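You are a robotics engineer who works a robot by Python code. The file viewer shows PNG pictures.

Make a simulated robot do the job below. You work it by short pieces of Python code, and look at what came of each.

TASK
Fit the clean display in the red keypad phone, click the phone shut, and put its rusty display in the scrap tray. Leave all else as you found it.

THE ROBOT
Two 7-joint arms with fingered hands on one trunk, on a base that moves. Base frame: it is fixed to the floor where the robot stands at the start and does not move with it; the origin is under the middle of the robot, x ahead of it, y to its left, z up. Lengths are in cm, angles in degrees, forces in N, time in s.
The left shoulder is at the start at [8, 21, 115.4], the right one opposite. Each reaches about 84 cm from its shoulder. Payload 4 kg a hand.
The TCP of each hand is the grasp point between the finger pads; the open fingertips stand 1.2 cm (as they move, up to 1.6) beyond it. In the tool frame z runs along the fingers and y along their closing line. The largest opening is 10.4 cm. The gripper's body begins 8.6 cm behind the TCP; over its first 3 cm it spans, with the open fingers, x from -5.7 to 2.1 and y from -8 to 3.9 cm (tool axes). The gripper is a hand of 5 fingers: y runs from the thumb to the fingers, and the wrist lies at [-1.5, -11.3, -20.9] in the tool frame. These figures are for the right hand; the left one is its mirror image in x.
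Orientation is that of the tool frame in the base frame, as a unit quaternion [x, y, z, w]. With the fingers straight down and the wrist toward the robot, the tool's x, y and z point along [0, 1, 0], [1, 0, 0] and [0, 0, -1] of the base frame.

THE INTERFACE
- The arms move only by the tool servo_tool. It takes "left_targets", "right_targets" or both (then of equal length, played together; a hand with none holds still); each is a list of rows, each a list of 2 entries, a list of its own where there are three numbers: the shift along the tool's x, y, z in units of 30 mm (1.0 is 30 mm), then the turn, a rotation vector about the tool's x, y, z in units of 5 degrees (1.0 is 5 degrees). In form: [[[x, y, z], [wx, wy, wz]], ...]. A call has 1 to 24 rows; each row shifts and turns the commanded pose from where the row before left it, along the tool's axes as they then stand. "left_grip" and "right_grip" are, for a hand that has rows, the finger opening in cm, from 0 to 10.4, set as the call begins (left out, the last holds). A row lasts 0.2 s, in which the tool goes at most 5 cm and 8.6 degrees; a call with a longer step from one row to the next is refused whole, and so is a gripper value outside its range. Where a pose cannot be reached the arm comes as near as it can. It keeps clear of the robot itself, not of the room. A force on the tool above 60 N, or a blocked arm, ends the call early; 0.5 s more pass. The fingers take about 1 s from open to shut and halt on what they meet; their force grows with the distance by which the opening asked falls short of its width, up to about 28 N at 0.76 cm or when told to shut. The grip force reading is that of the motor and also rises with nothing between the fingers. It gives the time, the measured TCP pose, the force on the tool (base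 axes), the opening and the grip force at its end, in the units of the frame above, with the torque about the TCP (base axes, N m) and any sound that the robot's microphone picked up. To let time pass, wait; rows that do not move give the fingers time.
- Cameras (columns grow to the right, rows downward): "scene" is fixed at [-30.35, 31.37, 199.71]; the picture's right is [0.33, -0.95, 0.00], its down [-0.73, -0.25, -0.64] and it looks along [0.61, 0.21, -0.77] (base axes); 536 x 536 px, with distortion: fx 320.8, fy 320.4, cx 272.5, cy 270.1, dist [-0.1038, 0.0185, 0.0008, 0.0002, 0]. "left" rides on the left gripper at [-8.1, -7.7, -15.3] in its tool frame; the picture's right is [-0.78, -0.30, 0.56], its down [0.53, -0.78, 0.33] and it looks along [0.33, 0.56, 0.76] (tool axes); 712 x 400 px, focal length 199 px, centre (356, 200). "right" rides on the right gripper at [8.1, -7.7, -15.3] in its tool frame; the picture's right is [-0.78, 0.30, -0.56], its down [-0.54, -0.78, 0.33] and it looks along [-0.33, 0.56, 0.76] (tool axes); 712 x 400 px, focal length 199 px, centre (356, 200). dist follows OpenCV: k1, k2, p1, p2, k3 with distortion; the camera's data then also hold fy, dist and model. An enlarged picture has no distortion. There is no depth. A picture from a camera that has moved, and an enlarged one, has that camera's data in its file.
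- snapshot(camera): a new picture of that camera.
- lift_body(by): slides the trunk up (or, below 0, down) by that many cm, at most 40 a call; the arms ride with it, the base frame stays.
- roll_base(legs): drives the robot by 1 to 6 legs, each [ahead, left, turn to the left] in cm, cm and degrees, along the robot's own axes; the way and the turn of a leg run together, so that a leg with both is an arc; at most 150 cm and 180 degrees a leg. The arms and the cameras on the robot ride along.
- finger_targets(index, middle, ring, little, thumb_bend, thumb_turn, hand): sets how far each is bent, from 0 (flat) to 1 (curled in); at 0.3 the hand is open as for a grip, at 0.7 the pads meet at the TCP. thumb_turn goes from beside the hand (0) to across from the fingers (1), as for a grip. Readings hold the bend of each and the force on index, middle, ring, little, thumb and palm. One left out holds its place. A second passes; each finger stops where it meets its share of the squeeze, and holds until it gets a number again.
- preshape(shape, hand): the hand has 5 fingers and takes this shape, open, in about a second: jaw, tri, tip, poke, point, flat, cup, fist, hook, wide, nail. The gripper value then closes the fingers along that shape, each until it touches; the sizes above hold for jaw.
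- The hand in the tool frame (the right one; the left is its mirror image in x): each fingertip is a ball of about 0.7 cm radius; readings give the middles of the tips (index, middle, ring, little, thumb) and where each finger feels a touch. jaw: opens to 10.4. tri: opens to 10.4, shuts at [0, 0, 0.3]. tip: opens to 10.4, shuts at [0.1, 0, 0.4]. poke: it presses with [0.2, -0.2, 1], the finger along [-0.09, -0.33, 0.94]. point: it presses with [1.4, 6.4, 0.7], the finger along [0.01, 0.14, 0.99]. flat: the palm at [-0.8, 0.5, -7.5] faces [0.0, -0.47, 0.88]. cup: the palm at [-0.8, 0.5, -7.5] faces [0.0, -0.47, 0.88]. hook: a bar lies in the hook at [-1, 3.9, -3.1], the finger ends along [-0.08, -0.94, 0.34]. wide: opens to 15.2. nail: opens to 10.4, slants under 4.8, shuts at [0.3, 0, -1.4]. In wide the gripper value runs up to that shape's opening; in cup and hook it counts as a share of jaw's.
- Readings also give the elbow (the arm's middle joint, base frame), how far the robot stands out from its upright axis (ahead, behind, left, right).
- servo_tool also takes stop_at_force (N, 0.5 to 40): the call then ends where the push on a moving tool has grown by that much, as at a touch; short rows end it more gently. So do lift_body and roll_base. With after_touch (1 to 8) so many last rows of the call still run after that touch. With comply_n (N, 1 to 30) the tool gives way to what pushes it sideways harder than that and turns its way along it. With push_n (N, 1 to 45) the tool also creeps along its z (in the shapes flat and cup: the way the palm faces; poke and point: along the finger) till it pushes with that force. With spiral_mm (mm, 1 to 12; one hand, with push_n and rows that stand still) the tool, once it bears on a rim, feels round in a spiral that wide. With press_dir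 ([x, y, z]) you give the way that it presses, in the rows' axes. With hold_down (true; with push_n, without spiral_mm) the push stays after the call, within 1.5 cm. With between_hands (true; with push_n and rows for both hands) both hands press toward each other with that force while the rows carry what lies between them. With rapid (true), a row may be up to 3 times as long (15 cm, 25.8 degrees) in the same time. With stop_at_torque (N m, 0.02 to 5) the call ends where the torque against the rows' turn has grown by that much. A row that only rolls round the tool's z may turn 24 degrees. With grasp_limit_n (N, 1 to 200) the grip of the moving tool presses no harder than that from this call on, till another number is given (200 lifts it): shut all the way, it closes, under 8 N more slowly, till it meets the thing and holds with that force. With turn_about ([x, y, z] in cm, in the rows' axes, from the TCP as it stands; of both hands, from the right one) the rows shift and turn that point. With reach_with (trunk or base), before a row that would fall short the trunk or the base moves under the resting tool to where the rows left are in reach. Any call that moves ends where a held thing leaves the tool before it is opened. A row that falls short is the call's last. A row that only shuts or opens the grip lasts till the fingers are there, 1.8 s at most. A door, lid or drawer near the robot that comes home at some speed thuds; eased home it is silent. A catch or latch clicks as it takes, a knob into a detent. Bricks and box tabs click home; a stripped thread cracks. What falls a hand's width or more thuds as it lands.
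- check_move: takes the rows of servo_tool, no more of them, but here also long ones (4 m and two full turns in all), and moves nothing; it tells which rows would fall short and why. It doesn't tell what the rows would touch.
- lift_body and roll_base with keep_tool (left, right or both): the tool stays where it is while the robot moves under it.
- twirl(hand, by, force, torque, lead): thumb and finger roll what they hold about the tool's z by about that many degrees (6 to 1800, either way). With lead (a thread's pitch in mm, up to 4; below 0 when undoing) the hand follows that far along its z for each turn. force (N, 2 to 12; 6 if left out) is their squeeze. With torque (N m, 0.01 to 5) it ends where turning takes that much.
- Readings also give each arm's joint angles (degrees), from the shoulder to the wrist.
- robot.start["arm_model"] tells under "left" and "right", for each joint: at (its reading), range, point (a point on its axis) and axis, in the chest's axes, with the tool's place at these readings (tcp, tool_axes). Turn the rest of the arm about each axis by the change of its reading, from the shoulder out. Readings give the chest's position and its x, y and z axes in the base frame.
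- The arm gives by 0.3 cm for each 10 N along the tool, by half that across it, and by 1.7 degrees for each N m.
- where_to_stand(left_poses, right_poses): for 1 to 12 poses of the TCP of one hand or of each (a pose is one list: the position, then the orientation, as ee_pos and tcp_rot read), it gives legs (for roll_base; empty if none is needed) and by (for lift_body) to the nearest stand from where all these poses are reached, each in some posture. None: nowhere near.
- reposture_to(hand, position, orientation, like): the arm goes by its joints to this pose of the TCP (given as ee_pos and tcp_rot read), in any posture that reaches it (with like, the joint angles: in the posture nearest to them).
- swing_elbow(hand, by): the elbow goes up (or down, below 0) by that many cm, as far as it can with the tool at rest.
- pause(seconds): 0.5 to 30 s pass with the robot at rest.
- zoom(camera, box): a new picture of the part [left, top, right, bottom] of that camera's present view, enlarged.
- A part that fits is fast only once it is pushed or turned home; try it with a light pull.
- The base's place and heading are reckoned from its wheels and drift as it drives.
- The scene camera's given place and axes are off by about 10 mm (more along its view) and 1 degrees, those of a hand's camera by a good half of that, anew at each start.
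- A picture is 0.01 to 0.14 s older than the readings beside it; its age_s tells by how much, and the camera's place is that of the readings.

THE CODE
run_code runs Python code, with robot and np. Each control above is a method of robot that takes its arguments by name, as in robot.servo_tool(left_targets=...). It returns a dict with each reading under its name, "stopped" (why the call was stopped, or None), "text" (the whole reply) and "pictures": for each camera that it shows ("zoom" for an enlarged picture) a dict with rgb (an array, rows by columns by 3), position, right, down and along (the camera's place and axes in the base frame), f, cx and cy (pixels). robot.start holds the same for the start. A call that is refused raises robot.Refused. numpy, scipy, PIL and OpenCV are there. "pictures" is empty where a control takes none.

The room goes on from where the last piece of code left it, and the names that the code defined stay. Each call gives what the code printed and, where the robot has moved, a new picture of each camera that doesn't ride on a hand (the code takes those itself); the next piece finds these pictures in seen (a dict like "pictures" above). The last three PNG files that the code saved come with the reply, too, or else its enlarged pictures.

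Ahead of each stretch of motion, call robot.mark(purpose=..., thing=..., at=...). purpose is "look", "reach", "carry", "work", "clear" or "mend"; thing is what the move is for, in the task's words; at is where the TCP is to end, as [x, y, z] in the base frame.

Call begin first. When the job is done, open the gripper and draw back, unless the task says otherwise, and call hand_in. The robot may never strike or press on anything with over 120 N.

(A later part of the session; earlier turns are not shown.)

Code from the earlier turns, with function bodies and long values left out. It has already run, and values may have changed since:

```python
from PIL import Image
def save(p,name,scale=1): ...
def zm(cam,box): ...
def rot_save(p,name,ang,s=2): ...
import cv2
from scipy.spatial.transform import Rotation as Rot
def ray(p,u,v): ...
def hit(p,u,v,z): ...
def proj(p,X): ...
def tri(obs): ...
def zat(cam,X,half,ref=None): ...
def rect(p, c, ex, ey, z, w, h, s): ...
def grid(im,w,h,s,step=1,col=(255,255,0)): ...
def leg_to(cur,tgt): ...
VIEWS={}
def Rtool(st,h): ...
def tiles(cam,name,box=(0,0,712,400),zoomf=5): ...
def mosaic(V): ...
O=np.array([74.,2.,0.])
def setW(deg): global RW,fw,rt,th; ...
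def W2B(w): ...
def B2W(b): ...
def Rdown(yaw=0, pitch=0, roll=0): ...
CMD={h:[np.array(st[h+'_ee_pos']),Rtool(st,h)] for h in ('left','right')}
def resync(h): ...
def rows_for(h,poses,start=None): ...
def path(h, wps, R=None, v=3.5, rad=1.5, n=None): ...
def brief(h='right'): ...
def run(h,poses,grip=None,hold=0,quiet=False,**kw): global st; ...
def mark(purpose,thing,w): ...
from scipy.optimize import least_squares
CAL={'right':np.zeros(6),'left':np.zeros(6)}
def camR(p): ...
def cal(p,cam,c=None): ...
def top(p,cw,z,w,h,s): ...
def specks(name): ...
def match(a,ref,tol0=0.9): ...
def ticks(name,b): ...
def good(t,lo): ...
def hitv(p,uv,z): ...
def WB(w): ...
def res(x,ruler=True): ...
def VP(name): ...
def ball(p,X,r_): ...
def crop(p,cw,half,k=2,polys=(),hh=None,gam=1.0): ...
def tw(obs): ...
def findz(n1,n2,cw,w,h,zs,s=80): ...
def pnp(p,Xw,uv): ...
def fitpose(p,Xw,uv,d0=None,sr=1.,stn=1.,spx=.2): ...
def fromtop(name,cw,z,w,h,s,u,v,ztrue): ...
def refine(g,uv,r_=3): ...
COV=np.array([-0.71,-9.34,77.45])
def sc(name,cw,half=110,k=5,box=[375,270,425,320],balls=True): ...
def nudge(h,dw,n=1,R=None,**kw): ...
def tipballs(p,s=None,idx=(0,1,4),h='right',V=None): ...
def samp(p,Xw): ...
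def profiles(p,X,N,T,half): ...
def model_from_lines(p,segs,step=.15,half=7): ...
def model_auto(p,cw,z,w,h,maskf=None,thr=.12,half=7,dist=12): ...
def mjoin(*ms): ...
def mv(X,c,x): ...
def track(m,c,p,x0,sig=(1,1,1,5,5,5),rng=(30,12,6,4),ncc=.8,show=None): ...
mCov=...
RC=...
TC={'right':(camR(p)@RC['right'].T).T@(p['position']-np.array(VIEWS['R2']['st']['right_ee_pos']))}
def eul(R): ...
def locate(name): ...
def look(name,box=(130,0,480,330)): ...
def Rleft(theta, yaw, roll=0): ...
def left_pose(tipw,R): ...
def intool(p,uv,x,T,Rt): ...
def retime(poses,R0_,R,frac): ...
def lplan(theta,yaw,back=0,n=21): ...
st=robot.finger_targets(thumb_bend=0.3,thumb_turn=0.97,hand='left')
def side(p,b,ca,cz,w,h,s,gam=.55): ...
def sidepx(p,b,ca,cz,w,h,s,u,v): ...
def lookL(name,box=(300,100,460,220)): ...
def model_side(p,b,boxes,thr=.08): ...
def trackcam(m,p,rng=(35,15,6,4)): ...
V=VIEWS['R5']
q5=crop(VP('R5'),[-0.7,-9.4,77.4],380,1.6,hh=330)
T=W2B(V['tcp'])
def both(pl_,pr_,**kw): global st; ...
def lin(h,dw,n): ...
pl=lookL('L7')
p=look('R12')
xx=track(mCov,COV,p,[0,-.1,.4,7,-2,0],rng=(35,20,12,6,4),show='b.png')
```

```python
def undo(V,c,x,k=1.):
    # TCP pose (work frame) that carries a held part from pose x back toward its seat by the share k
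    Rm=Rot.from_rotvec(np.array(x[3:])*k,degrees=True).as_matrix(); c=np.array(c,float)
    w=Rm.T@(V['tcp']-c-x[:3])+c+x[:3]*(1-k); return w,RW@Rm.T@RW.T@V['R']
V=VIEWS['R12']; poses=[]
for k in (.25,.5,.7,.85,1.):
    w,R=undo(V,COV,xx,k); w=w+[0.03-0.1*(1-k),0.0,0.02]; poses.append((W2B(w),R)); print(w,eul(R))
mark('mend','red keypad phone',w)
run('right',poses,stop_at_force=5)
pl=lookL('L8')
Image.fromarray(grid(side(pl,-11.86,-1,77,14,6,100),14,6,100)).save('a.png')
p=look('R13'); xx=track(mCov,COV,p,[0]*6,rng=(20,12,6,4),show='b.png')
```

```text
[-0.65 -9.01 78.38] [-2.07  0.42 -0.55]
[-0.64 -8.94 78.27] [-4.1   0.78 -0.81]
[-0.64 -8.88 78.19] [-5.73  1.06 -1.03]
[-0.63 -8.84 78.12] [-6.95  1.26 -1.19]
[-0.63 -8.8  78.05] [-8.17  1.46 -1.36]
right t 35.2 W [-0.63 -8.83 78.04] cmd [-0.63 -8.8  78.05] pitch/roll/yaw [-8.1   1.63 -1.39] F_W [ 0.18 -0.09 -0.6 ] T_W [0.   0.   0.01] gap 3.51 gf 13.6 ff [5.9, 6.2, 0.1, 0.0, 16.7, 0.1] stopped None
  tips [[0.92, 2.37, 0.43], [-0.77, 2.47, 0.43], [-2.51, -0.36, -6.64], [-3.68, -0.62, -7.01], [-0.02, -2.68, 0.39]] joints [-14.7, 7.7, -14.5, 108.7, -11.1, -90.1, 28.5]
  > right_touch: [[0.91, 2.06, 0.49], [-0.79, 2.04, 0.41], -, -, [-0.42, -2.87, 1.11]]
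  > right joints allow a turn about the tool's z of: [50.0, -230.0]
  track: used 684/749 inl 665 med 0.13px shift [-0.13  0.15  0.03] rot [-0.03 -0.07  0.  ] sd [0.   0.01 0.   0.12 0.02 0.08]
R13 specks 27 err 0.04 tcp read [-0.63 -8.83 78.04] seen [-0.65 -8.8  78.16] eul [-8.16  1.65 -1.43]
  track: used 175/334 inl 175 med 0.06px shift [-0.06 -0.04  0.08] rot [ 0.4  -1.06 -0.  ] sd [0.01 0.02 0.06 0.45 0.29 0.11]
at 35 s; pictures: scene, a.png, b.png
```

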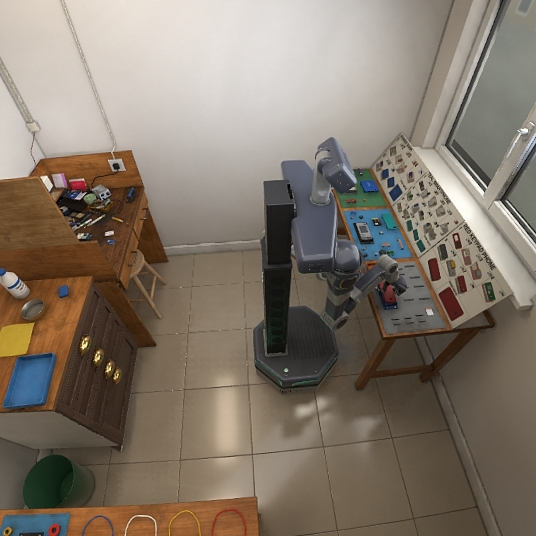

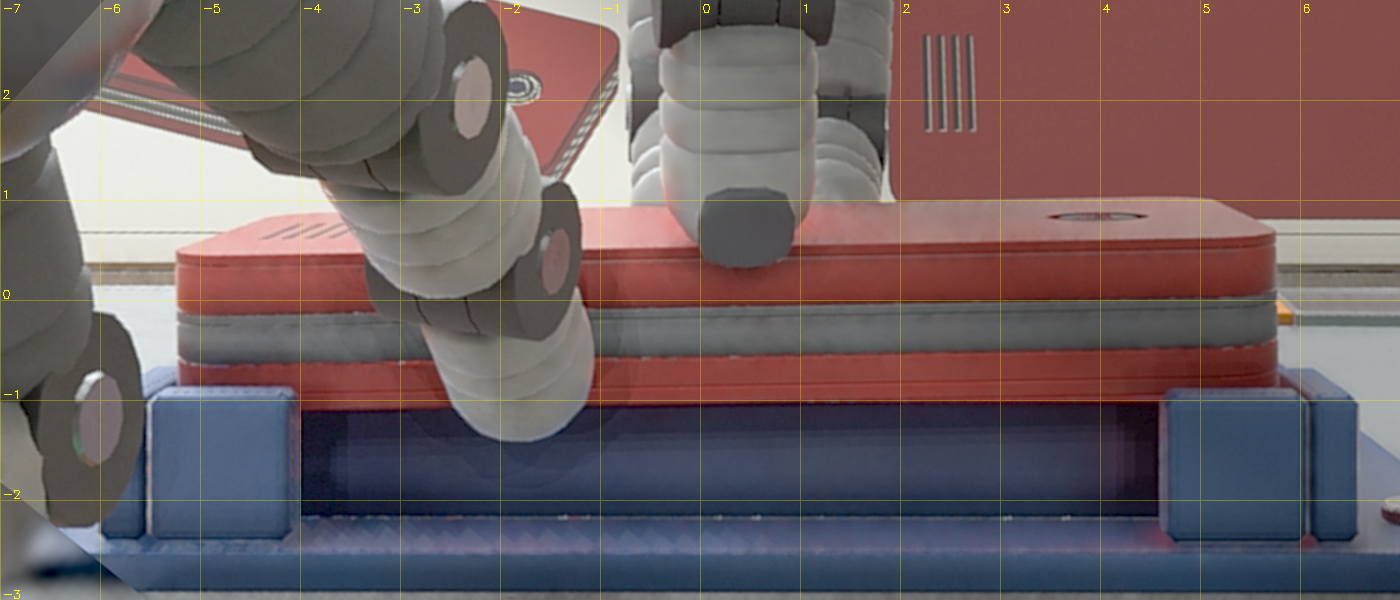

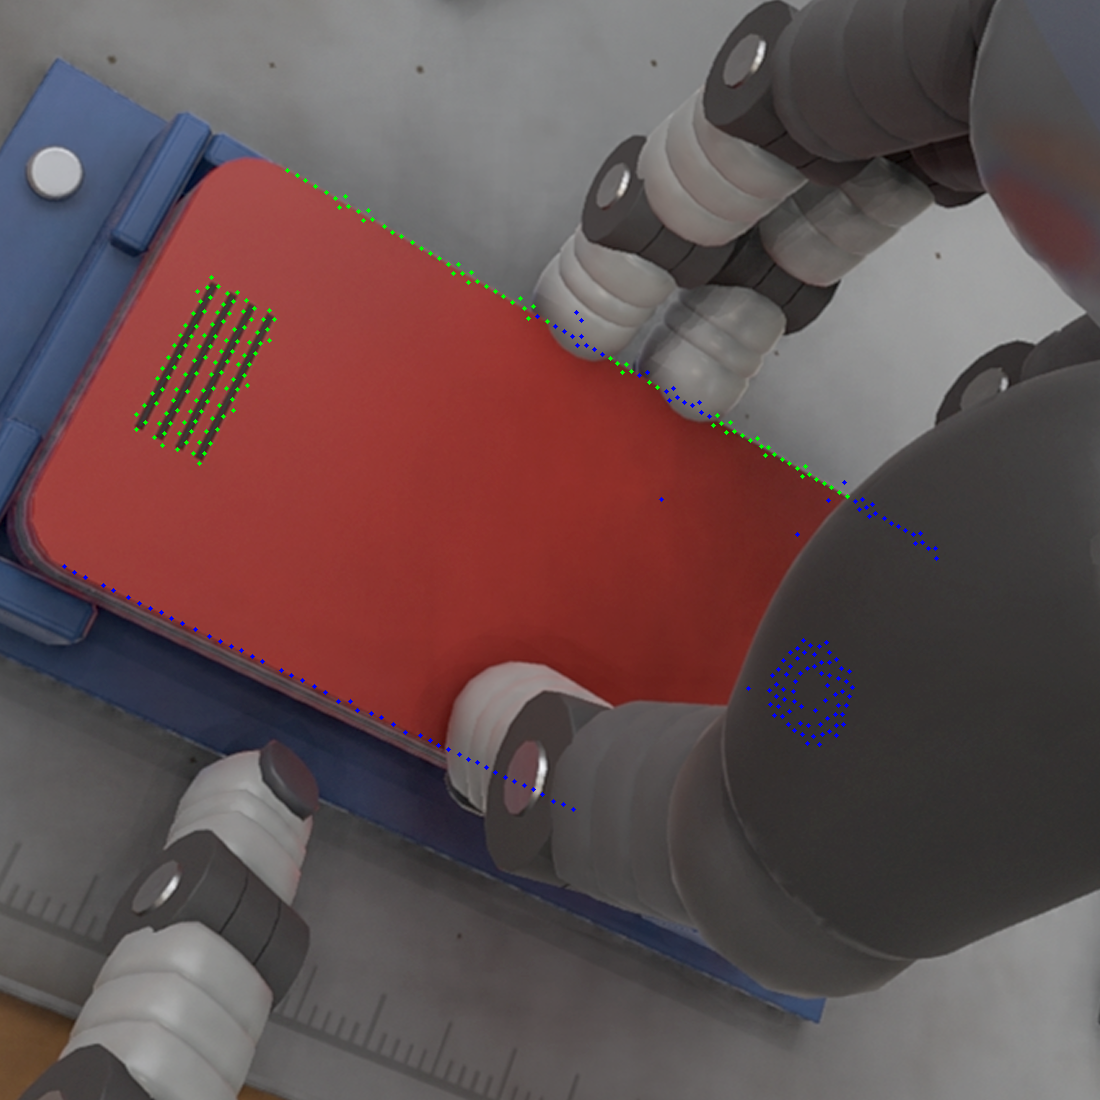

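```python
def tipTCP(ball_w,R,off=(0,0,.33)): return B2W(W2B(ball_w)-R@np.array(off,float))
def pad(poses,n): return poses+[poses[-1]]*(n-len(poses))
for al,be,aH,aP in ((35,35,-2.9,-0.3),(32,32,-2.9,-0.3),(30,35,-2.9,-0.3),(38,38,-2.9,-0.3),(28,28,-2.9,-0.3)):
    RLp=Rdown(roll=-al); RRp=Rdown(roll=be)
    wl=tipTCP([aH,-9.34,76.15],RLp); wr=tipTCP([aP,-9.34,77.15],RRp)
    pr=path('right',[[0,-9,81],wr+[2.3,0,3.2]],RRp,n=6)
    pl_=retime(path('left',[[-8,-22,78],[-11,-18,84],wl+[-3.5,0,5]],RLp,rad=4,n=12),CMD['left'][1],RLp,.9)
    pl2=pl_+[(W2B(wl+[-1.7,0,2.5]),RLp),(W2B(wl),RLp)]; pr2=pad(pr,12)+[(W2B(wr+[1,0,1.5]),RRp),(W2B(wr),RRp)]
    c=robot.check_move(left_targets=rows_for('left',pl2),right_targets=rows_for('right',pr2)); print(al,be,c['text'].split('\nleft fingertips')[0][:400])
```

```text
35 35 left hand would fall short: row 8, 9, 10, 11 (row 8: joint 1, 5 at its end (1 is at the shoulder); short by 0.8 cm and 2.0 degrees; another posture of the arm reaches the last pose; with reach_with the robot looks for a place from which the rows are in reach)
32 32 left hand would fall short: row 8, 9, 10, 11 (row 8: joint 1, 5 at its end (1 is at the shoulder); short by 1.0 cm and 2.0 degrees; another posture of the arm reaches the last pose; with reach_with the robot looks for a place from which the rows are in reach)
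30 35 left hand would fall short: row 8, 9, 10, 11 (row 8: joint 1, 5 at its end (1 is at the shoulder); short by 1.1 cm and 2.0 degrees; another posture of the arm reaches the last pose; with reach_with the robot looks for a place from which the rows are in reach)
38 38 left hand would fall short: row 8, 9, 10, 11 (row 8: joint 1, 5 at its end (1 is at the shoulder); short by 0.7 cm and 2.0 degrees; another posture of the arm reaches the last pose; with reach_with the robot looks for a place from which the rows are in reach)
28 28 left hand would fall short: row 8, 9, 10, 11, 12 (row 8: joint 5 at its end (1 is at the shoulder); short by 1.1 cm and 2.0 degrees; another posture of the arm reaches the last pose; with reach_with the robot looks for a place from which the rows are in reach)
at 35 s; pictures: scene
```

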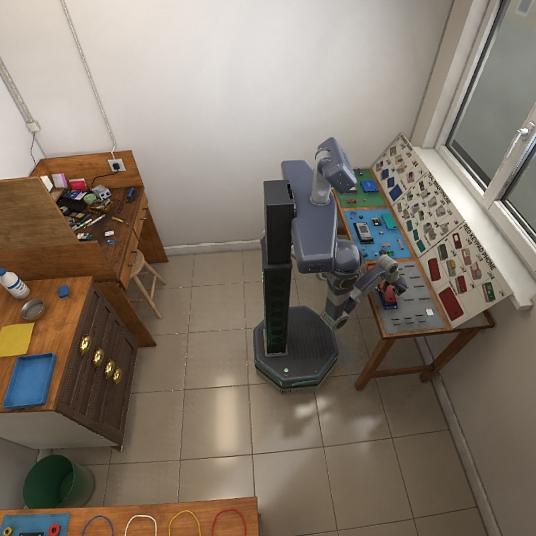

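```python
AM=robot.start['arm_model']
def fk(h,q,full=False):
    m=AM[h]; R=np.eye(3); t=np.zeros(3); pts=[]
    for i in range(7):
        a=np.array(m['axis'][i]); a=a/np.linalg.norm(a); p_=np.array(m['point'][i]); pts.append(R@p_+t)
        Ri=Rot.from_rotvec(a*np.radians(q[i]-m['at'][i])).as_matrix(); t=t+R@(p_-Ri@p_); R=R@Ri
    C=np.array(st['chest axes']).T; c=np.array(st['chest position']); U,_,Vt=np.linalg.svd(np.array(m['tool_axes']).T)
    X=c+C@(R@np.array(m['tcp'])+t); Q=C@R@(U@Vt)
    return (X,Q,[B2W(c+C@p_) for p_ in pts]) if full else (X,Q)
for h in ('left','right'):
    X,Q=fk(h,st[h+'_joint angles']); print(B2W(X),eul(Q),B2W(st[h+'_ee_pos']),eul(Rtool(st,h)))
def ik(h,w,R,q0,wq=.01):
    rg=np.array(AM[h]['range']); q0=np.array(q0,float)
    def f(q):
        X,Q=fk(h,q); return np.r_[X-W2B(w),Rot.from_matrix(R.T@Q).as_rotvec(degrees=True)*.5,(q-q0)*wq*.1]
    so=least_squares(f,np.clip(q0,rg[:,0]+1,rg[:,1]-1),bounds=(rg[:,0],rg[:,1])); return so.x,np.linalg.norm(so.fun[:6])
RLp=Rdown(roll=-35); RRp=Rdown(roll=35); wl=tipTCP([-2.9,-9.34,76.15],RLp); wr=tipTCP([-0.3,-9.34,77.15],RRp)
for q0 in ([12,5,0,110,7,-80,-8],[30,0,-20,110,-20,-70,-20],[40,0,-40,110,0,-60,-20]):
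    q,e=ik('left',wl,RLp,q0); print(q,e,fk('left',q,True)[2][3])
q,e=ik('right',wr,RRp,st['right_joint angles']); print('R',q,e,fk('right',q,True)[2][3]); print(st['left_joint angles'],B2W(st['left_elbow']))
def sim(h,poses,q0=None):
    q=np.array(st[h+'_joint angles'] if q0 is None else q0,float); p0,R0_=CMD[h]
    for q_,Q in poses:
        for k in (.25,.5,.75,1):
            q,e=ik(h,B2W(p0+(q_-p0)*k),R0_@Rot.from_rotvec(Rot.from_matrix(R0_.T@Q).as_rotvec()*k).as_matrix(),q)
        p0,R0_=q_,Q; print(B2W(q_),eul(Q).round(0),q.round(0),round(e,2))
pl_=retime(path('left',[[-8,-22,78],[-11,-18,84],wl+[-3.5,0,5]],RLp,rad=4,n=12),CMD['left'][1],RLp,.9)
sim('left',pl_)
```

```text
[ -4.96 -17.56  73.06] [ 40.26   0.34 -12.09] [ -4.93 -17.5   73.08] [ 40.07   0.2  -12.18]
[-0.71 -8.98 78.19] [-7.95  1.68 -1.27] [-0.63 -8.83 78.04] [-8.1   1.63 -1.39]
[ -2.26  -6.65 -23.31 105.53   9.13 -51.58  33.94] 0.0002710055141337741 [-28.66 -47.22  85.78]
[ 22.31  -8.93 -44.63 105.53   9.2  -52.21  28.93] 0.00022691297012583309 [-26.65 -48.11  85.95]
[ 49.62 -17.76 -63.2  105.53   9.02 -53.9   15.8 ] 0.00027986601096877724 [-21.19 -49.82  87.06]
R [ -2.5  -11.11  -0.78 111.46  29.14 -60.2    9.79] 0.00032048298793307115 [ 14.7  -49.78  86.29]
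[8.6, -39.9, -37.5, 94.8, 35.4, 24.7, -54.0] [-25.84 -62.2   93.68]
[ -5.35 -18.19  73.82] [ 38.  -2. -12.] [  9. -43. -36.  99.  37.  21. -54.] 0.0
[ -6.01 -19.13  74.86] [ 36.  -5. -12.] [  9. -47. -34. 104.  38.  15. -55.] 0.0
[ -6.83 -20.21  76.18] [ 32.  -8. -12.] [ 11. -51. -32. 110.  40.   7. -55.] 0.0
[ -7.87 -20.87  77.94] [ 28. -12. -11.] [ 16. -57. -30. 117.  40.  -4. -55.] 0.0
[ -8.97 -20.56  79.95] [ 24. -17. -10.] [ 25. -61. -29. 125.  36. -19. -52.] 0.0
[ -9.88 -19.35  81.82] [ 19. -21.  -9.] [ 37. -61. -31. 130.  28. -36. -45.] 0.0
[-10.16 -17.35  83.08] [ 15. -25.  -7.] [ 48. -56. -38. 132.  19. -51. -37.] 0.0
[ -9.52 -15.14  83.12] [ 10. -28.  -5.] [ 59. -51. -47. 129.  13. -61. -30.] 0.0
[ -8.59 -13.26  82.59] [  6. -31.  -3.] [ 67. -48. -54. 125.   9. -66. -25.] 0.0
[ -7.75 -11.63  82.1 ] [  2. -34.  -1.] [ 74. -46. -60. 121.   6. -70. -21.] 0.0
[ -7.08 -10.3   81.7 ] [  0. -35.  -0.] [ 78. -45. -64. 117.   5. -72. -19.] 0.0
[-6.59 -9.34 81.42] [  0. -35.  -0.] [ 80. -45. -67. 115.   4. -71. -19.] 0.0
at 35 s; pictures: none, as the robot has not moved
```

```python
def keyed(h,keys,n):
    # keys: (work position, (pitch,roll,yaw)); smooth curve through them, eased
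    from scipy.interpolate import PchipInterpolator
    P=np.array([np.r_[B2W(CMD[h][0]),eul(CMD[h][1])]]+[np.r_[w,e] for w,e in keys])
    d=np.diff(P,axis=0); s=np.r_[0,np.cumsum(np.maximum(np.linalg.norm(d[:,:3],axis=1)/3.5,np.linalg.norm(d[:,3:],axis=1)/6.5))]
    f=PchipInterpolator(s,P); t=np.arange(1,n+1)/n; e=(.6*t+.4*(3*t*t-2*t**3))*s[-1]
    return [(W2B(v[:3]),Rdown(pitch=v[3],roll=v[4],yaw=v[5])) for v in f(e)]
wl1=wl+[-3.5,0,5]
cands={
'a':[([-7,-19.5,77],(32,0,-12)),([-10,-15,82],(10,-5,-8)),(wl1,(0,-35,0))],
'b':[([-9,-19.5,77.5],(34,0,-12)),([-15,-14,83],(5,-10,-8)),(wl1,(0,-35,0))],
'c':[([-7,-19,77],(36,0,-12)),([-10,-13,82],(22,-8,-8)),(wl1,(0,-35,0))],
'd':[([-7,-19,77],(30,0,-5)),([-10,-14,82],(10,-12,5)),(wl1,(0,-35,0))],
'e':[([-7,-19,77],(32,0,-18)),([-10,-14,82],(10,-15,-18)),(wl1,(0,-35,0))],
'f':[([-7,-18.5,77],(30,-3,-10)),([-9,-13,81.5],(12,-20,-5)),(wl1,(0,-35,0))],
}
pr=path('right',[[0,-9,81],wr+[2.3,0,3.2]],RRp,n=6)
for k,keys in cands.items():
    pl_=keyed('left',keys,13)
    pl2=pl_+[(W2B(wl+[-1.7,0,2.5]),RLp),(W2B(wl),RLp)]; pr2=pad(pr,13)+[(W2B(wr+[1,0,1.5]),RRp),(W2B(wr),RRp)]
    c=robot.check_move(left_targets=rows_for('left',pl2),right_targets=rows_for('right',pr2)); print(k,c['text'].split('\nleft fingertips')[0][:200])
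print(c.keys())
```

```text
a left hand would fall short: row 9, 10, 11, 12, 13, 14, 15 (row 9: the arm would meet the robot's body; short by 0.9 cm and 5.0 degrees; another posture of the arm reaches the last pose; with reach_wit
b left hand would fall short: row 7, 8, 9, 10, 11, 12 (row 7: joint 5 at its end (1 is at the shoulder); short by 1.2 cm and 4.0 degrees; another posture of the arm reaches the last pose; with reach_wit
c left hand would fall short: row 8, 9, 10, 11, 12, 13 (row 8: joint 5 at its end (1 is at the shoulder); short by 0.4 cm and 2.0 degrees; another posture of the arm reaches the last pose; with reach_wi
d left hand would fall short: row 10, 11, 12, 13 (row 10: joint 5 at its end (1 is at the shoulder); short by 0.6 cm and 3.0 degrees; another posture of the arm reaches the last pose; with reach_with th
e left hand would fall short: row 7, 8, 9, 10 (row 7: joint 1, 5 at its end (1 is at the shoulder); short by 1.6 cm and 6.0 degrees; another posture of the arm reaches the last pose; with reach_with the
f left hand would fall short: row 9, 10, 11, 12, 13 (row 9: joint 5 at its end (1 is at the shoulder); short by 1.1 cm and 5.0 degrees; another posture of the arm reaches the last pose; with reach_with 
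dict_keys(['stopped', 'text', 'left hand would fall short', 'left fingertips at the last pose, as now bent (base frame)', 'right fingertips at the last pose, as now bent (base frame)', 'pictures'])
at 35 s; pictures: scene
```

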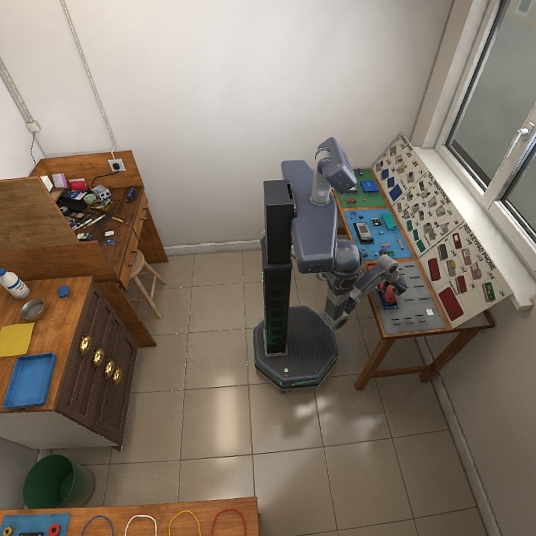

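```python
LP={'idx':[-1.35,5.7,.2],'thumb':[-.5,-6,.1],'thIP':[-.5,-5.6,-2.2],'pip':[1,2.3,-3.2],'dip':[1,-.5,-4.1],'lpip':[3.8,2,-4],'cam':[-8.1,-7.7,-15.3]}
def jpath(h,qs,n):
    from scipy.interpolate import PchipInterpolator
    qs=np.array(qs,float); s=np.r_[0,np.cumsum(np.abs(np.diff(qs,axis=0)).max(1))]; f=PchipInterpolator(s,qs); t=np.arange(1,n+1)/n
    return f((.6*t+.4*(3*t*t-2*t**3))*s[-1])
q0=np.array(st['left_joint angles'])
wl1=np.array([-8,-10.5,83.]); q1,e=ik('left',wl1,RLp,[10,-10,-30,110,10,-60,20]); print(q1,e,fk('left',q1,True)[2][3])
for q in jpath('left',[q0,q1],12):
    X,Q=fk('left',q); print(B2W(X).round(1),eul(Q).round(0),*[f"{k}{B2W(X+Q@np.array(v)).round(1)}" for k,v in LP.items() if k in('idx','thumb','dip','cam')])
poses=[fk('left',q) for q in jpath('left',[q0,q1],14)]
pl2=poses+[(W2B(wl+[-1.7,0,2.5]),RLp),(W2B(wl),RLp)]; pr2=pad(pr,14)+[(W2B(wr+[1,0,1.5]),RRp),(W2B(wr),RRp)]
c=robot.check_move(left_targets=rows_for('left',pl2),right_targets=rows_for('right',pr2)); print(c['text'].split('\nleft fingertips')[0][:300])
```

```text
[ 12.88  -8.35 -27.72 119.89  15.47 -67.24  25.12] 4.802940970109936e-05 [-27.2  -48.13  85.94]
[ -4.1 -16.4  73.8] [ 40.  -3. -14.] idx[ -1.9 -12.3  77.4] thumb[ -4.5 -20.9  69.8] dip[ -6.  -19.   76.5] cam[ -0.6 -33.6  80.9]
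[ -3.2 -15.1  74.6] [ 40.  -7. -17.] idx[ -1.  -11.1  78.3] thumb[ -3.6 -19.7  70.8] dip[ -5.4 -17.6  77.3] cam[ -1.  -32.2  82.4]
[ -2.4 -13.9  75.6] [ 39. -12. -20.] idx[-0.2 -9.8 79.3] thumb[ -2.7 -18.6  72. ] dip[ -4.9 -16.1  78.2] cam[ -1.7 -30.8  84.2]
[ -1.8 -12.8  76.7] [ 37. -16. -23.] idx[ 0.3 -8.7 80.2] thumb[ -2.2 -17.8  73.3] dip[ -4.6 -14.8  79.2] cam[ -2.5 -29.3  86.1]
[ -1.6 -12.   77.7] [ 35. -21. -24.] idx[ 0.6 -7.7 81.1] thumb[ -2.  -17.1  74.6] dip[ -4.5 -13.7  80.2] cam[ -3.5 -27.7  88.2]
[ -1.7 -11.4  78.7] [ 31. -25. -25.] idx[ 0.4 -6.9 81.8] thumb[ -2.2 -16.7  76. ] dip[ -4.8 -12.8  81.2] cam[ -4.5 -26.1  90.3]
[ -2.3 -10.9  79.6] [ 27. -28. -23.] idx[-0.2 -6.2 82.3] thumb[ -2.8 -16.5  77.4] dip[ -5.5 -12.   82.1] cam[ -5.6 -24.4  92.4]
[ -3.2 -10.6  80.4] [ 21. -31. -20.] idx[-1.2 -5.7 82.7] thumb[ -3.6 -16.4  78.7] dip[ -6.4 -11.5  83. ] cam[ -6.7 -22.9  94.4]
[ -4.4 -10.5  81.2] [ 15. -33. -16.] idx[-2.5 -5.3 83. ] thumb[ -4.6 -16.4  80. ] dip[ -7.6 -11.2  83.8] cam[ -7.7 -21.4  96.3]
[ -5.6 -10.4  81.9] [  9. -35. -10.] idx[-3.9 -5.  83.2] thumb[ -5.7 -16.4  81.3] dip[ -8.9 -11.   84.6] cam[ -8.6 -20.2  97.9]
[ -6.9 -10.4  82.5] [  4. -35.  -5.] idx[-5.4 -4.8 83.4] thumb[ -6.7 -16.5  82.3] dip[-10.1 -11.   85.2] cam[ -9.4 -19.1  99.2]
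[ -8.  -10.5  83. ] [  0. -35.  -0.] idx[-6.8 -4.8 83.6] thumb[ -7.5 -16.5  83.2] dip[-11.2 -11.   85.8] cam[-10.1 -18.2 100.2]
every row is in reach
at 35 s; pictures: scene
```

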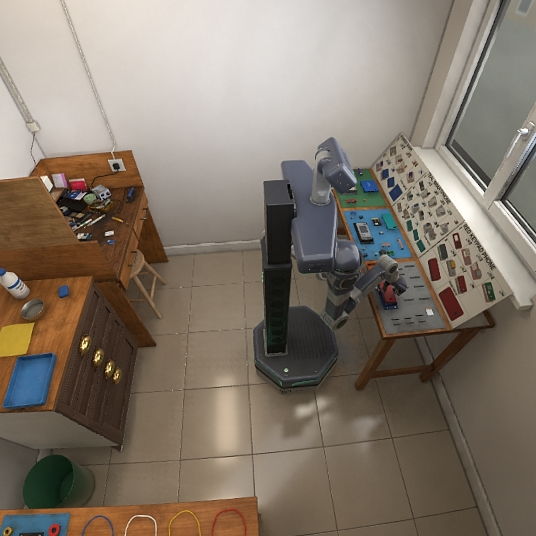

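```python
def handpts(h,X,Q,gap=6.):
    y=gap/2+.7
    segs=[((.3,y,.35),(.5,y*.6+1.9,-1.3),.8),((.5,y*.6+1.9,-1.3),(.7,y*.25+3.4,-3.5),.9),((.7,y*.25+3.4,-3.5),(.9,4.8,-7.8),1.2),
          ((0,-y,.25),(0,-y*.6-2.2,-1.9),.95),((0,-y*.6-2.2,-1.9),(.3,-4.3,-5.3),1.3),((.3,-4.3,-5.3),(.6,-2.5,-10),1.8),
          ((.5,4,-8.5),(.3,-4,-13),1.9),((-3.7,3.5,-8.5),(-3.2,-4,-13),1.9),((-1.5,-6.5,-14.8),(-1.5,-11.3,-20.9),4.2),
          ((8.5,-8.4,-16.2),(8.8,-9,-17),2.5),((9,-10,-18),(8.5,-12,-20.5),1.2),((8,-9,-17),(2,-10,-18),1.)]
    P=[];r_=[]
    for a,b,rr in segs:
        for k in np.linspace(0,1,6): P.append(np.array(a)*(1-k)+np.array(b)*k); r_.append(rr)
    P=np.array(P)
    if h=='left': P[:,0]*=-1
    return (X+P@Q.T-O)@RW,np.array(r_)
def gapLR(l_,r_,gl=6.,gr=6.):
    A,ra=handpts('left',*l_,gl);B,rb=handpts('right',*r_,gr); D=np.linalg.norm(A[:,None]-B[None],axis=2)-ra[:,None]-rb[None]; i,j=np.unravel_index(D.argmin(),D.shape)
    return round(D.min(),1),int(i//6),int(j//6)
qm,e=ik('left',[-7.5,-19.3,78.5],Rleft(48,-10),q0); print(qm,e)
wl1=np.array([-10.,-10.5,84.]); q1,e=ik('left',wl1,RLp,[10,-10,-30,110,10,-60,20]); print(q1,e)
Q_=jpath('left',[q0,qm,q1],18); poses=[fk('left',q) for q in Q_]
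wr1=wr+[3,0,4.3]
pr=pad(path('right',[[-0.6,-8.9,80],wr1],RRp,n=8),18)
for (X,Q),r_,q in zip(poses,pr,Q_):
    print(B2W(X).round(1),eul(Q).round(0),*[f"{k}{B2W(X+Q@np.array(v)).round(1)}" for k,v in LP.items() if k in('idx','thumb','dip')],gapLR((X,Q),r_,10,6.5),q[4:].round())
print('final',gapLR((W2B(wl),RLp),(W2B(wr),RRp),4.4,4.4))
pl2=poses+[(W2B(wl+[-1.7,0,2.5]),RLp),(W2B(wl),RLp)]; pr2=pr+[(W2B(wr+[1,0,1.5]),RRp),(W2B(wr),RRp)]
c=robot.check_move(left_targets=rows_for('left',pl2),right_targets=rows_for('right',pr2)); print(c['text'].split('\nleft fingertips')[0][:300])
```

```text
[  4.77 -48.81 -34.49 106.99  34.57  24.05 -55.7 ] 5.515181863360611e-05
[ 14.83  -8.11 -24.8  122.04  19.11 -70.87  21.58] 7.225880600860141e-05
[ -5.7 -18.6  75.1] [ 41.   0. -11.] idx[ -3.5 -14.5  78.7] thumb[ -6.1 -23.   71.1] dip[ -7.3 -21.4  77.9] (np.float64(2.3), 0, 3) [ 35.  25. -55.]
[ -6.8 -19.4  77.3] [ 41.  -0. -11.] idx[ -4.6 -15.3  81. ] thumb[ -7.1 -23.9  73.3] dip[ -8.3 -22.3  80.1] (np.float64(3.6), 0, 4) [ 35.  24. -56.]
[ -7.8 -19.   78.8] [ 42.   0. -10.] idx[ -5.7 -15.   82.5] thumb[ -8.  -23.4  74.7] dip[ -9.3 -22.   81.5] (np.float64(5.0), 0, 4) [ 34.  24. -56.]
[ -8.6 -18.3  79.9] [43.  0. -9.] idx[ -6.5 -14.3  83.7] thumb[ -8.8 -22.6  75.7] dip[-10.  -21.2  82.6] (np.float64(6.5), 0, 4) [ 34.  23. -55.]
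[ -9.1 -17.6  80.8] [ 44.   0. -10.] idx[ -7.  -13.7  84.7] thumb[ -9.3 -21.9  76.6] dip[-10.6 -20.6  83.4] (np.float64(8.1), 0, 4) [ 33.  21. -54.]
[ -9.3 -17.   81.6] [ 44.  -1. -10.] idx[ -7.3 -13.1  85.4] thumb[ -9.5 -21.3  77.3] dip[-10.9 -20.   84.2] (np.float64(9.2), 0, 3) [ 32.  18. -52.]
[ -9.2 -16.5  82.1] [ 44.  -2. -12.] idx[ -7.1 -12.6  86. ] thumb[ -9.4 -20.8  77.9] dip[-10.9 -19.5  84.7] (np.float64(9.7), 0, 3) [ 32.  14. -50.]
[ -8.8 -16.1  82.5] [ 43.  -5. -14.] idx[ -6.7 -12.2  86.3] thumb[ -9.  -20.5  78.4] dip[-10.7 -18.9  85. ] (np.float64(9.8), 0, 3) [ 31.   9. -46.]
[ -8.1 -15.7  82.7] [ 42.  -8. -16.] idx[ -6.1 -11.8  86.5] thumb[ -8.3 -20.3  78.7] dip[-10.3 -18.3  85.2] (np.float64(9.3), 0, 3) [ 30.   3. -41.]
[ -7.4 -15.4  82.7] [ 40. -12. -18.] idx[ -5.4 -11.3  86.4] thumb[ -7.6 -20.1  79. ] dip[ -9.8 -17.8  85.3] (np.float64(8.6), 0, 3) [ 29.  -4. -36.]
[ -6.6 -15.1  82.7] [ 37. -16. -20.] idx[ -4.6 -10.9  86.2] thumb[ -6.9 -20.1  79.3] dip[ -9.3 -17.2  85.3] (np.float64(8.0), 0, 3) [ 27. -11. -30.]
[ -6.  -14.8  82.6] [ 33. -20. -22.] idx[ -4.  -10.3  85.9] thumb[ -6.3 -20.   79.6] dip[ -8.9 -16.5  85.2] (np.float64(7.4), 0, 3) [ 26. -20. -23.]
[ -5.7 -14.3  82.5] [ 29. -25. -22.] idx[-3.8 -9.7 85.5] thumb[ -6.1 -19.8  80. ] dip[ -8.8 -15.7  85.1] (np.float64(7.1), 0, 0) [ 25. -29. -15.]
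[ -5.9 -13.8  82.6] [ 24. -29. -20.] idx[-3.9 -8.9 85.1] thumb[ -6.2 -19.5  80.6] dip[ -9.  -14.9  85.2] (np.float64(6.7), 0, 0) [ 24. -38.  -8.]
[ -6.4 -13.1  82.7] [ 18. -32. -17.] idx[-4.5 -7.9 84.7] thumb[ -6.6 -18.9  81.3] dip[ -9.6 -13.9  85.3] (np.float64(6.8), 0, 0) [ 22. -47.   0.]
[ -7.4 -12.3  83. ] [ 12. -34. -12.] idx[-5.6 -6.9 84.5] thumb[ -7.4 -18.2  82.2] dip[-10.6 -12.9  85.7] (np.float64(7.6), 0, 0) [ 21. -56.   8.]
[ -8.6 -11.4  83.4] [  5. -35.  -6.] idx[-7.1 -5.8 84.5] thumb[ -8.4 -17.4  83.2] dip[-11.8 -11.9  86.2] (np.float64(8.9), 0, 0) [ 20. -64.  15.]
[-10.  -10.5  84. ] [  0. -35.   0.] idx[-8.8 -4.8 84.6] thumb[ -9.5 -16.5  84.2] dip[-13.2 -11.   86.8] (np.float64(10.6), 0, 0) [ 19. -71.  22.]
final (np.float64(0.7), 0, 0)
every row is in reach
at 35 s; pictures: scene
```

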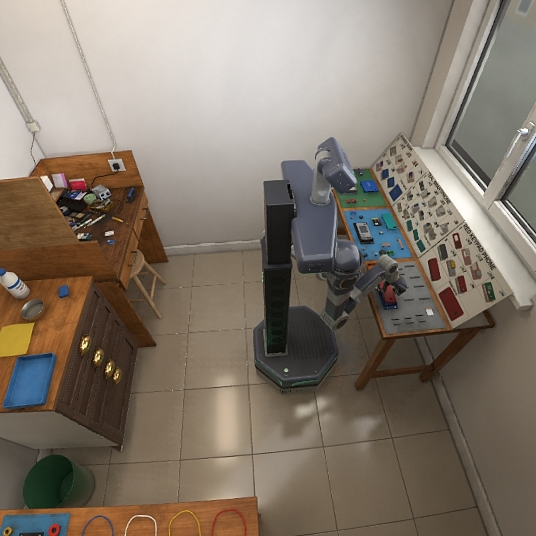

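```python
mark('mend','red keypad phone',B2W(CMD['right'][0])+[0,0,-.13])
nudge('right',[0.02,0.03,-.13],quiet=True)
run('right',[],grip=6.3,hold=2,quiet=True)
p=look('R14'); xx=track(mCov,COV,p,[0]*6,rng=(12,6,4))
assert abs(xx[2])<.1 and abs(xx[4])<.6
pr=pad(path('right',[[-0.6,-8.9,80],wr1],RRp,n=9),18)
mark('reach','front shell of the red keypad phone',wl1)
both(poses,pr)
st=robot.preshape(shape='tip',hand='right'); brief('right')
st=robot.preshape(shape='tip',hand='left'); brief('left')
st=robot.finger_targets(index=.44,thumb_bend=.44,middle=0.,ring=0.,little=0.,hand='left'); brief('left'); print(st['left_bend'])
p=look('R15',box=(100,0,520,330)); save(VIEWS['R15']['base'],'a.png',2)
mosaic(tiles('left','L9',box=(200,0,620,330))); save(VIEWS['L9']['base'],'b.png',2)
save(zm('scene',[352,250,437,335]),'c.png',2)
```

```text
R14 specks 27 err 0.04 tcp read [-0.76 -8.81 77.91] seen [-0.73 -8.83 77.93] eul [-8.05  1.59 -1.35]
  track: used 195/334 inl 195 med 0.06px shift [-0.04 -0.04  0.02] rot [-0.12 -0.23 -0.08] sd [0.01 0.02 0.06 0.42 0.27 0.11]
left t 42.2 W [-10.1  -10.42  84.16] cmd [-10.  -10.5  84. ] pitch/roll/yaw [ -0.14 -34.95   0.15] F_W [-0.32  0.26  0.9 ] T_W [ 0.03 -0.04 -0.03] gap 10.27 gf 0.1 ff [0.0, 0.0, 0.0, 0.1, 0.1, 0.0] stopped None
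  tips [[-1.35, 5.87, 0.23], [0.96, -0.71, -5.8], [2.51, -1.04, -6.34], [3.7, -0.93, -6.34], [-0.52, -5.97, 0.11]] joints [40.0, -11.4, -46.6, 122.4, 17.8, -72.8, 16.4]
  > left joints allow a turn about the tool's z of: [220.0, -110.0]
  > right joints allow a turn about the tool's z of: [70.0, -210.0]
right t 42.2 W [ 2.7  -9.21 81.79] cmd [ 2.89 -9.34 81.72] pitch/roll/yaw [ 0.05 34.96  0.23] F_W [-0.35 -0.72  0.  ] T_W [-0.    0.01 -0.01] gap 6.25 gf 0.1 ff [0.0, 0.1, 0.1, 0.1, 0.0, 0.1] stopped None
  tips [[0.92, 3.86, 0.36], [-0.85, 3.94, 0.41], [-2.49, -0.71, -5.45], [-3.56, -0.79, -6.19], [0.07, -3.95, 0.31]] joints [1.7, -8.5, 2.5, 118.1, 32.3, -71.6, 8.0]
  > left joints allow a turn about the tool's z of: [220.0, -110.0]
  > right joints allow a turn about the tool's z of: [70.0, -210.0]
right t 43.1 W [ 2.71 -9.23 81.79] cmd [ 2.89 -9.34 81.72] pitch/roll/yaw [ 0.05 34.96  0.23] F_W [ 0.23 -0.22  0.4 ] T_W [0.01 0.   0.02] gap 9.77 gf 0.1 ff [0.0, 0.1, 0.0, 0.0, 0.1, 0.0] stopped None
  tips [[0.03, 5.83, 0.13], [-0.94, -0.44, -4.18], [-2.49, -0.71, -5.45], [-3.56, -0.79, -6.19], [-0.02, -5.91, 0.17]] joints [1.7, -8.5, 2.5, 118.1, 32.3, -71.6, 8.0]
left t 44.1 W [-10.07 -10.46  84.13] cmd [-10.  -10.5  84. ] pitch/roll/yaw [ -0.11 -34.84   0.14] F_W [ 0.4  -0.08  0.3 ] T_W [-0.01 -0.02 -0.04] gap 9.89 gf 0.0 ff [0.0, 0.1, 0.1, 0.0, 0.0, 0.1] stopped None
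  tips [[-0.14, 5.84, 0.26], [0.87, -0.43, -4.82], [2.45, -0.76, -5.6], [3.77, -0.93, -6.25], [-0.02, -5.97, 0.07]] joints [40.0, -11.5, -46.5, 122.4, 17.8, -72.6, 16.1]
left t 45.4 W [-10.07 -10.46  84.13] cmd [-10.  -10.5  84. ] pitch/roll/yaw [ -0.11 -34.84   0.14] F_W [0.03 0.98 0.6 ] T_W [ 0.02 -0.01  0.01] gap 7.32 gf 0.1 ff [0.0, 0.0, 0.0, 0.1, 0.0, 0.1] stopped None
  tips [[-0.54, 4.56, 0.54], [0.91, 1.45, -1.57], [2.6, 0.81, -2.35], [3.72, 0.38, -3.53], [-0.26, -4.22, 0.32]] joints [40.0, -11.5, -46.5, 122.4, 17.8, -72.6, 16.0]
  > left_mean force: [-0.24, 0.11, 0.04]
[0.39, 0.73, 0.76, 0.79, 0.42, 0.98]
R15 specks 24 err 0.04 tcp read [ 2.71 -9.23 81.79] seen [ 2.87 -9.38 81.81] eul [ 0.18 34.9   0.24]
at 53 s; pictures: scene, a.png, b.png, c.png
```

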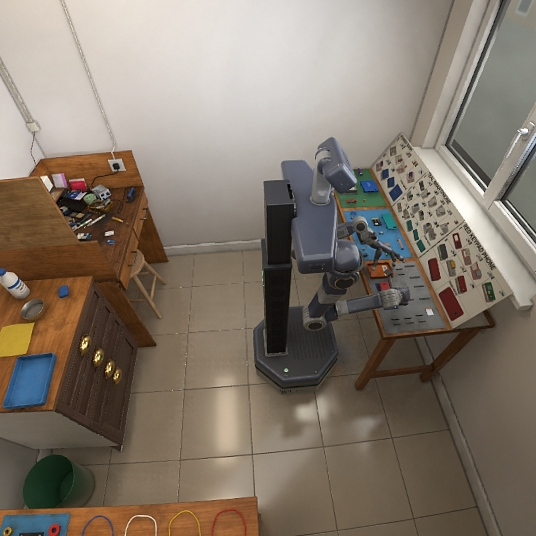

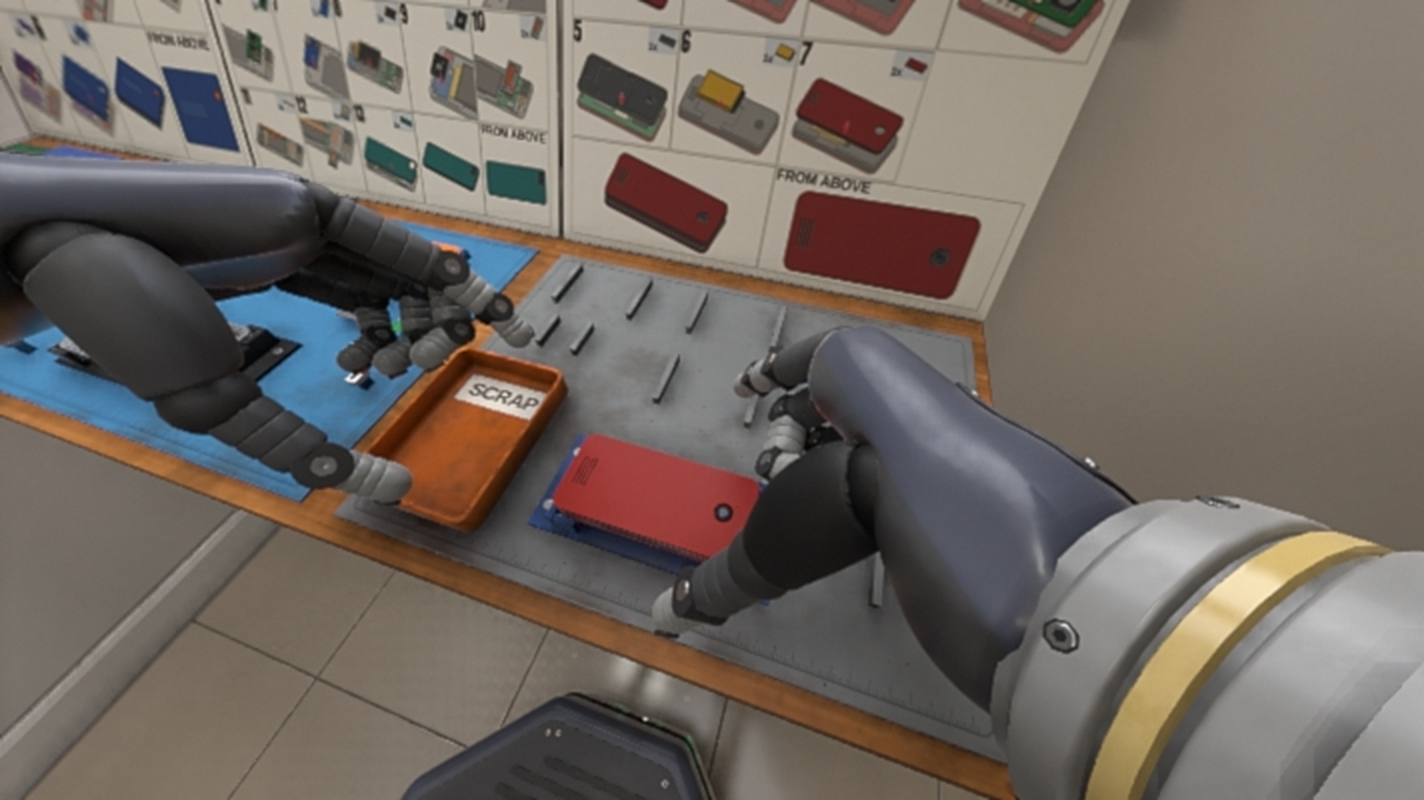

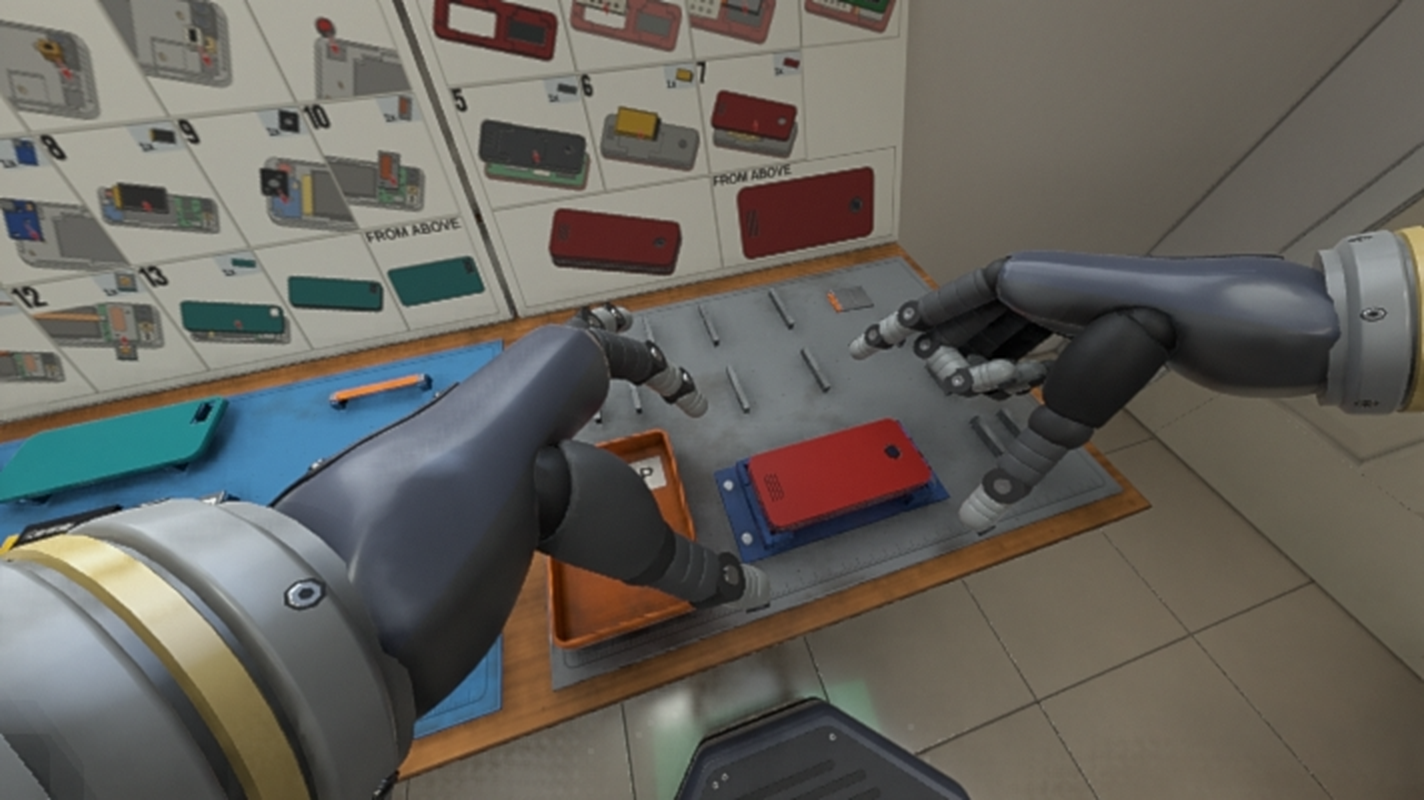

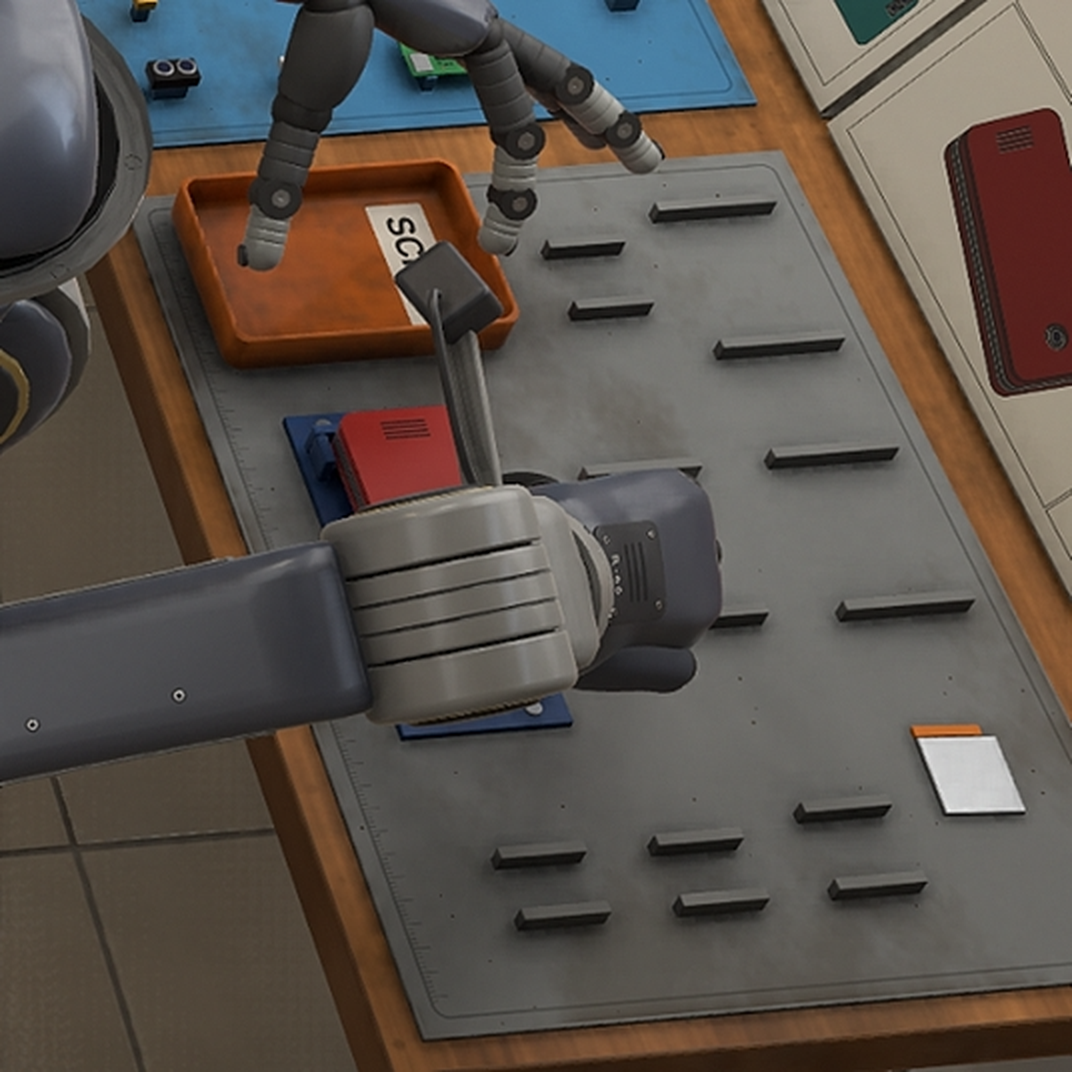

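```python
c=robot.check_move(left_targets=[[[0,0,0],[0,0,0]]]); tipsB=np.array(c['left fingertips at the last pose, as now bent (base frame)']); print(B2W(tipsB))
RC['left']=np.mean([Rtool(VIEWS[n]['st'],'left').T@camR(cal(VIEWS[n]['p'],'left')) for n in ('L1','L3','L4','L8','L9')],0); U,_,Vt=np.linalg.svd(RC['left']); RC['left']=U@Vt
TC['left']=np.array([-8.15,-7.7,-15.3])+RC['left']@CAL['left'][3:]; print(TC)
mosaic(tiles('left','L9',box=(250,100,620,330))); locate('L9'); pl=VP('L9')
p=look('R15',box=(100,100,520,330))
xx=track(mCov,COV,p,[0]*6,rng=(12,6,4)); xx=track(mCov,COV,pl,[0]*6,rng=(12,6,4))
VIEWS['S8']=dict(p=zm('scene',[365,248,410,293]),cam='scene'); pS=VP('S8')
def tiles6(ps,Xs,half=(70,70,50),size=400):
    rows=[];Q=[]
    for X in Xs:
        row=[];qs=[]
        for p_ in ps:
            hf=int(1.6*p_['f']/np.dot(X-p_['position'],p_['along'])); q_=crop(p_,B2W(X),hf,size/2/hf,[ball(p_,X,.7)],gam=.65); row.append(cv2.resize(q_['rgb'],(size,size))); qs.append(q_)
        rows.append(np.hstack(row));Q.append(qs)
    return np.vstack(rows),Q
im,QQ=tiles6([pl,p,pS],[tipsB[0],tipsB[4]]); Image.fromarray(im).save('a.png')
```

```text
[[ -9.34  -6.27  84.  ]
 [-12.12   0.17  84.9 ]
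 [-14.17  -0.62  84.  ]
 [-16.46  -2.84  83.8 ]
 [ -9.51 -15.62  84.  ]]
{'right': array([  8.4 ,  -7.74, -15.59]), 'left': array([ -8.49,  -7.58, -15.46])}
L9 specks 35 err 0.04 tcp read [-10.07 -10.46  84.13] seen [-10.   -10.56  84.12] eul [ -0.04 -34.95   0.09]
R15 specks 25 err 0.05 tcp read [ 2.71 -9.23 81.79] seen [ 2.87 -9.38 81.81] eul [ 0.17 34.89  0.23]
  track: used 270/334 inl 266 med 0.10px shift [-0.03 -0.05  0.03] rot [-0.07 -0.14 -0.08] sd [0.   0.01 0.02 0.14 0.18 0.08]
  track: used 298/334 inl 298 med 0.04px shift [-0.04 -0.03 -0.02] rot [ 0.04 -0.03 -0.02] sd [0.01 0.01 0.03 0.18 0.13 0.05]
at 61 s; pictures: scene, a.png
```

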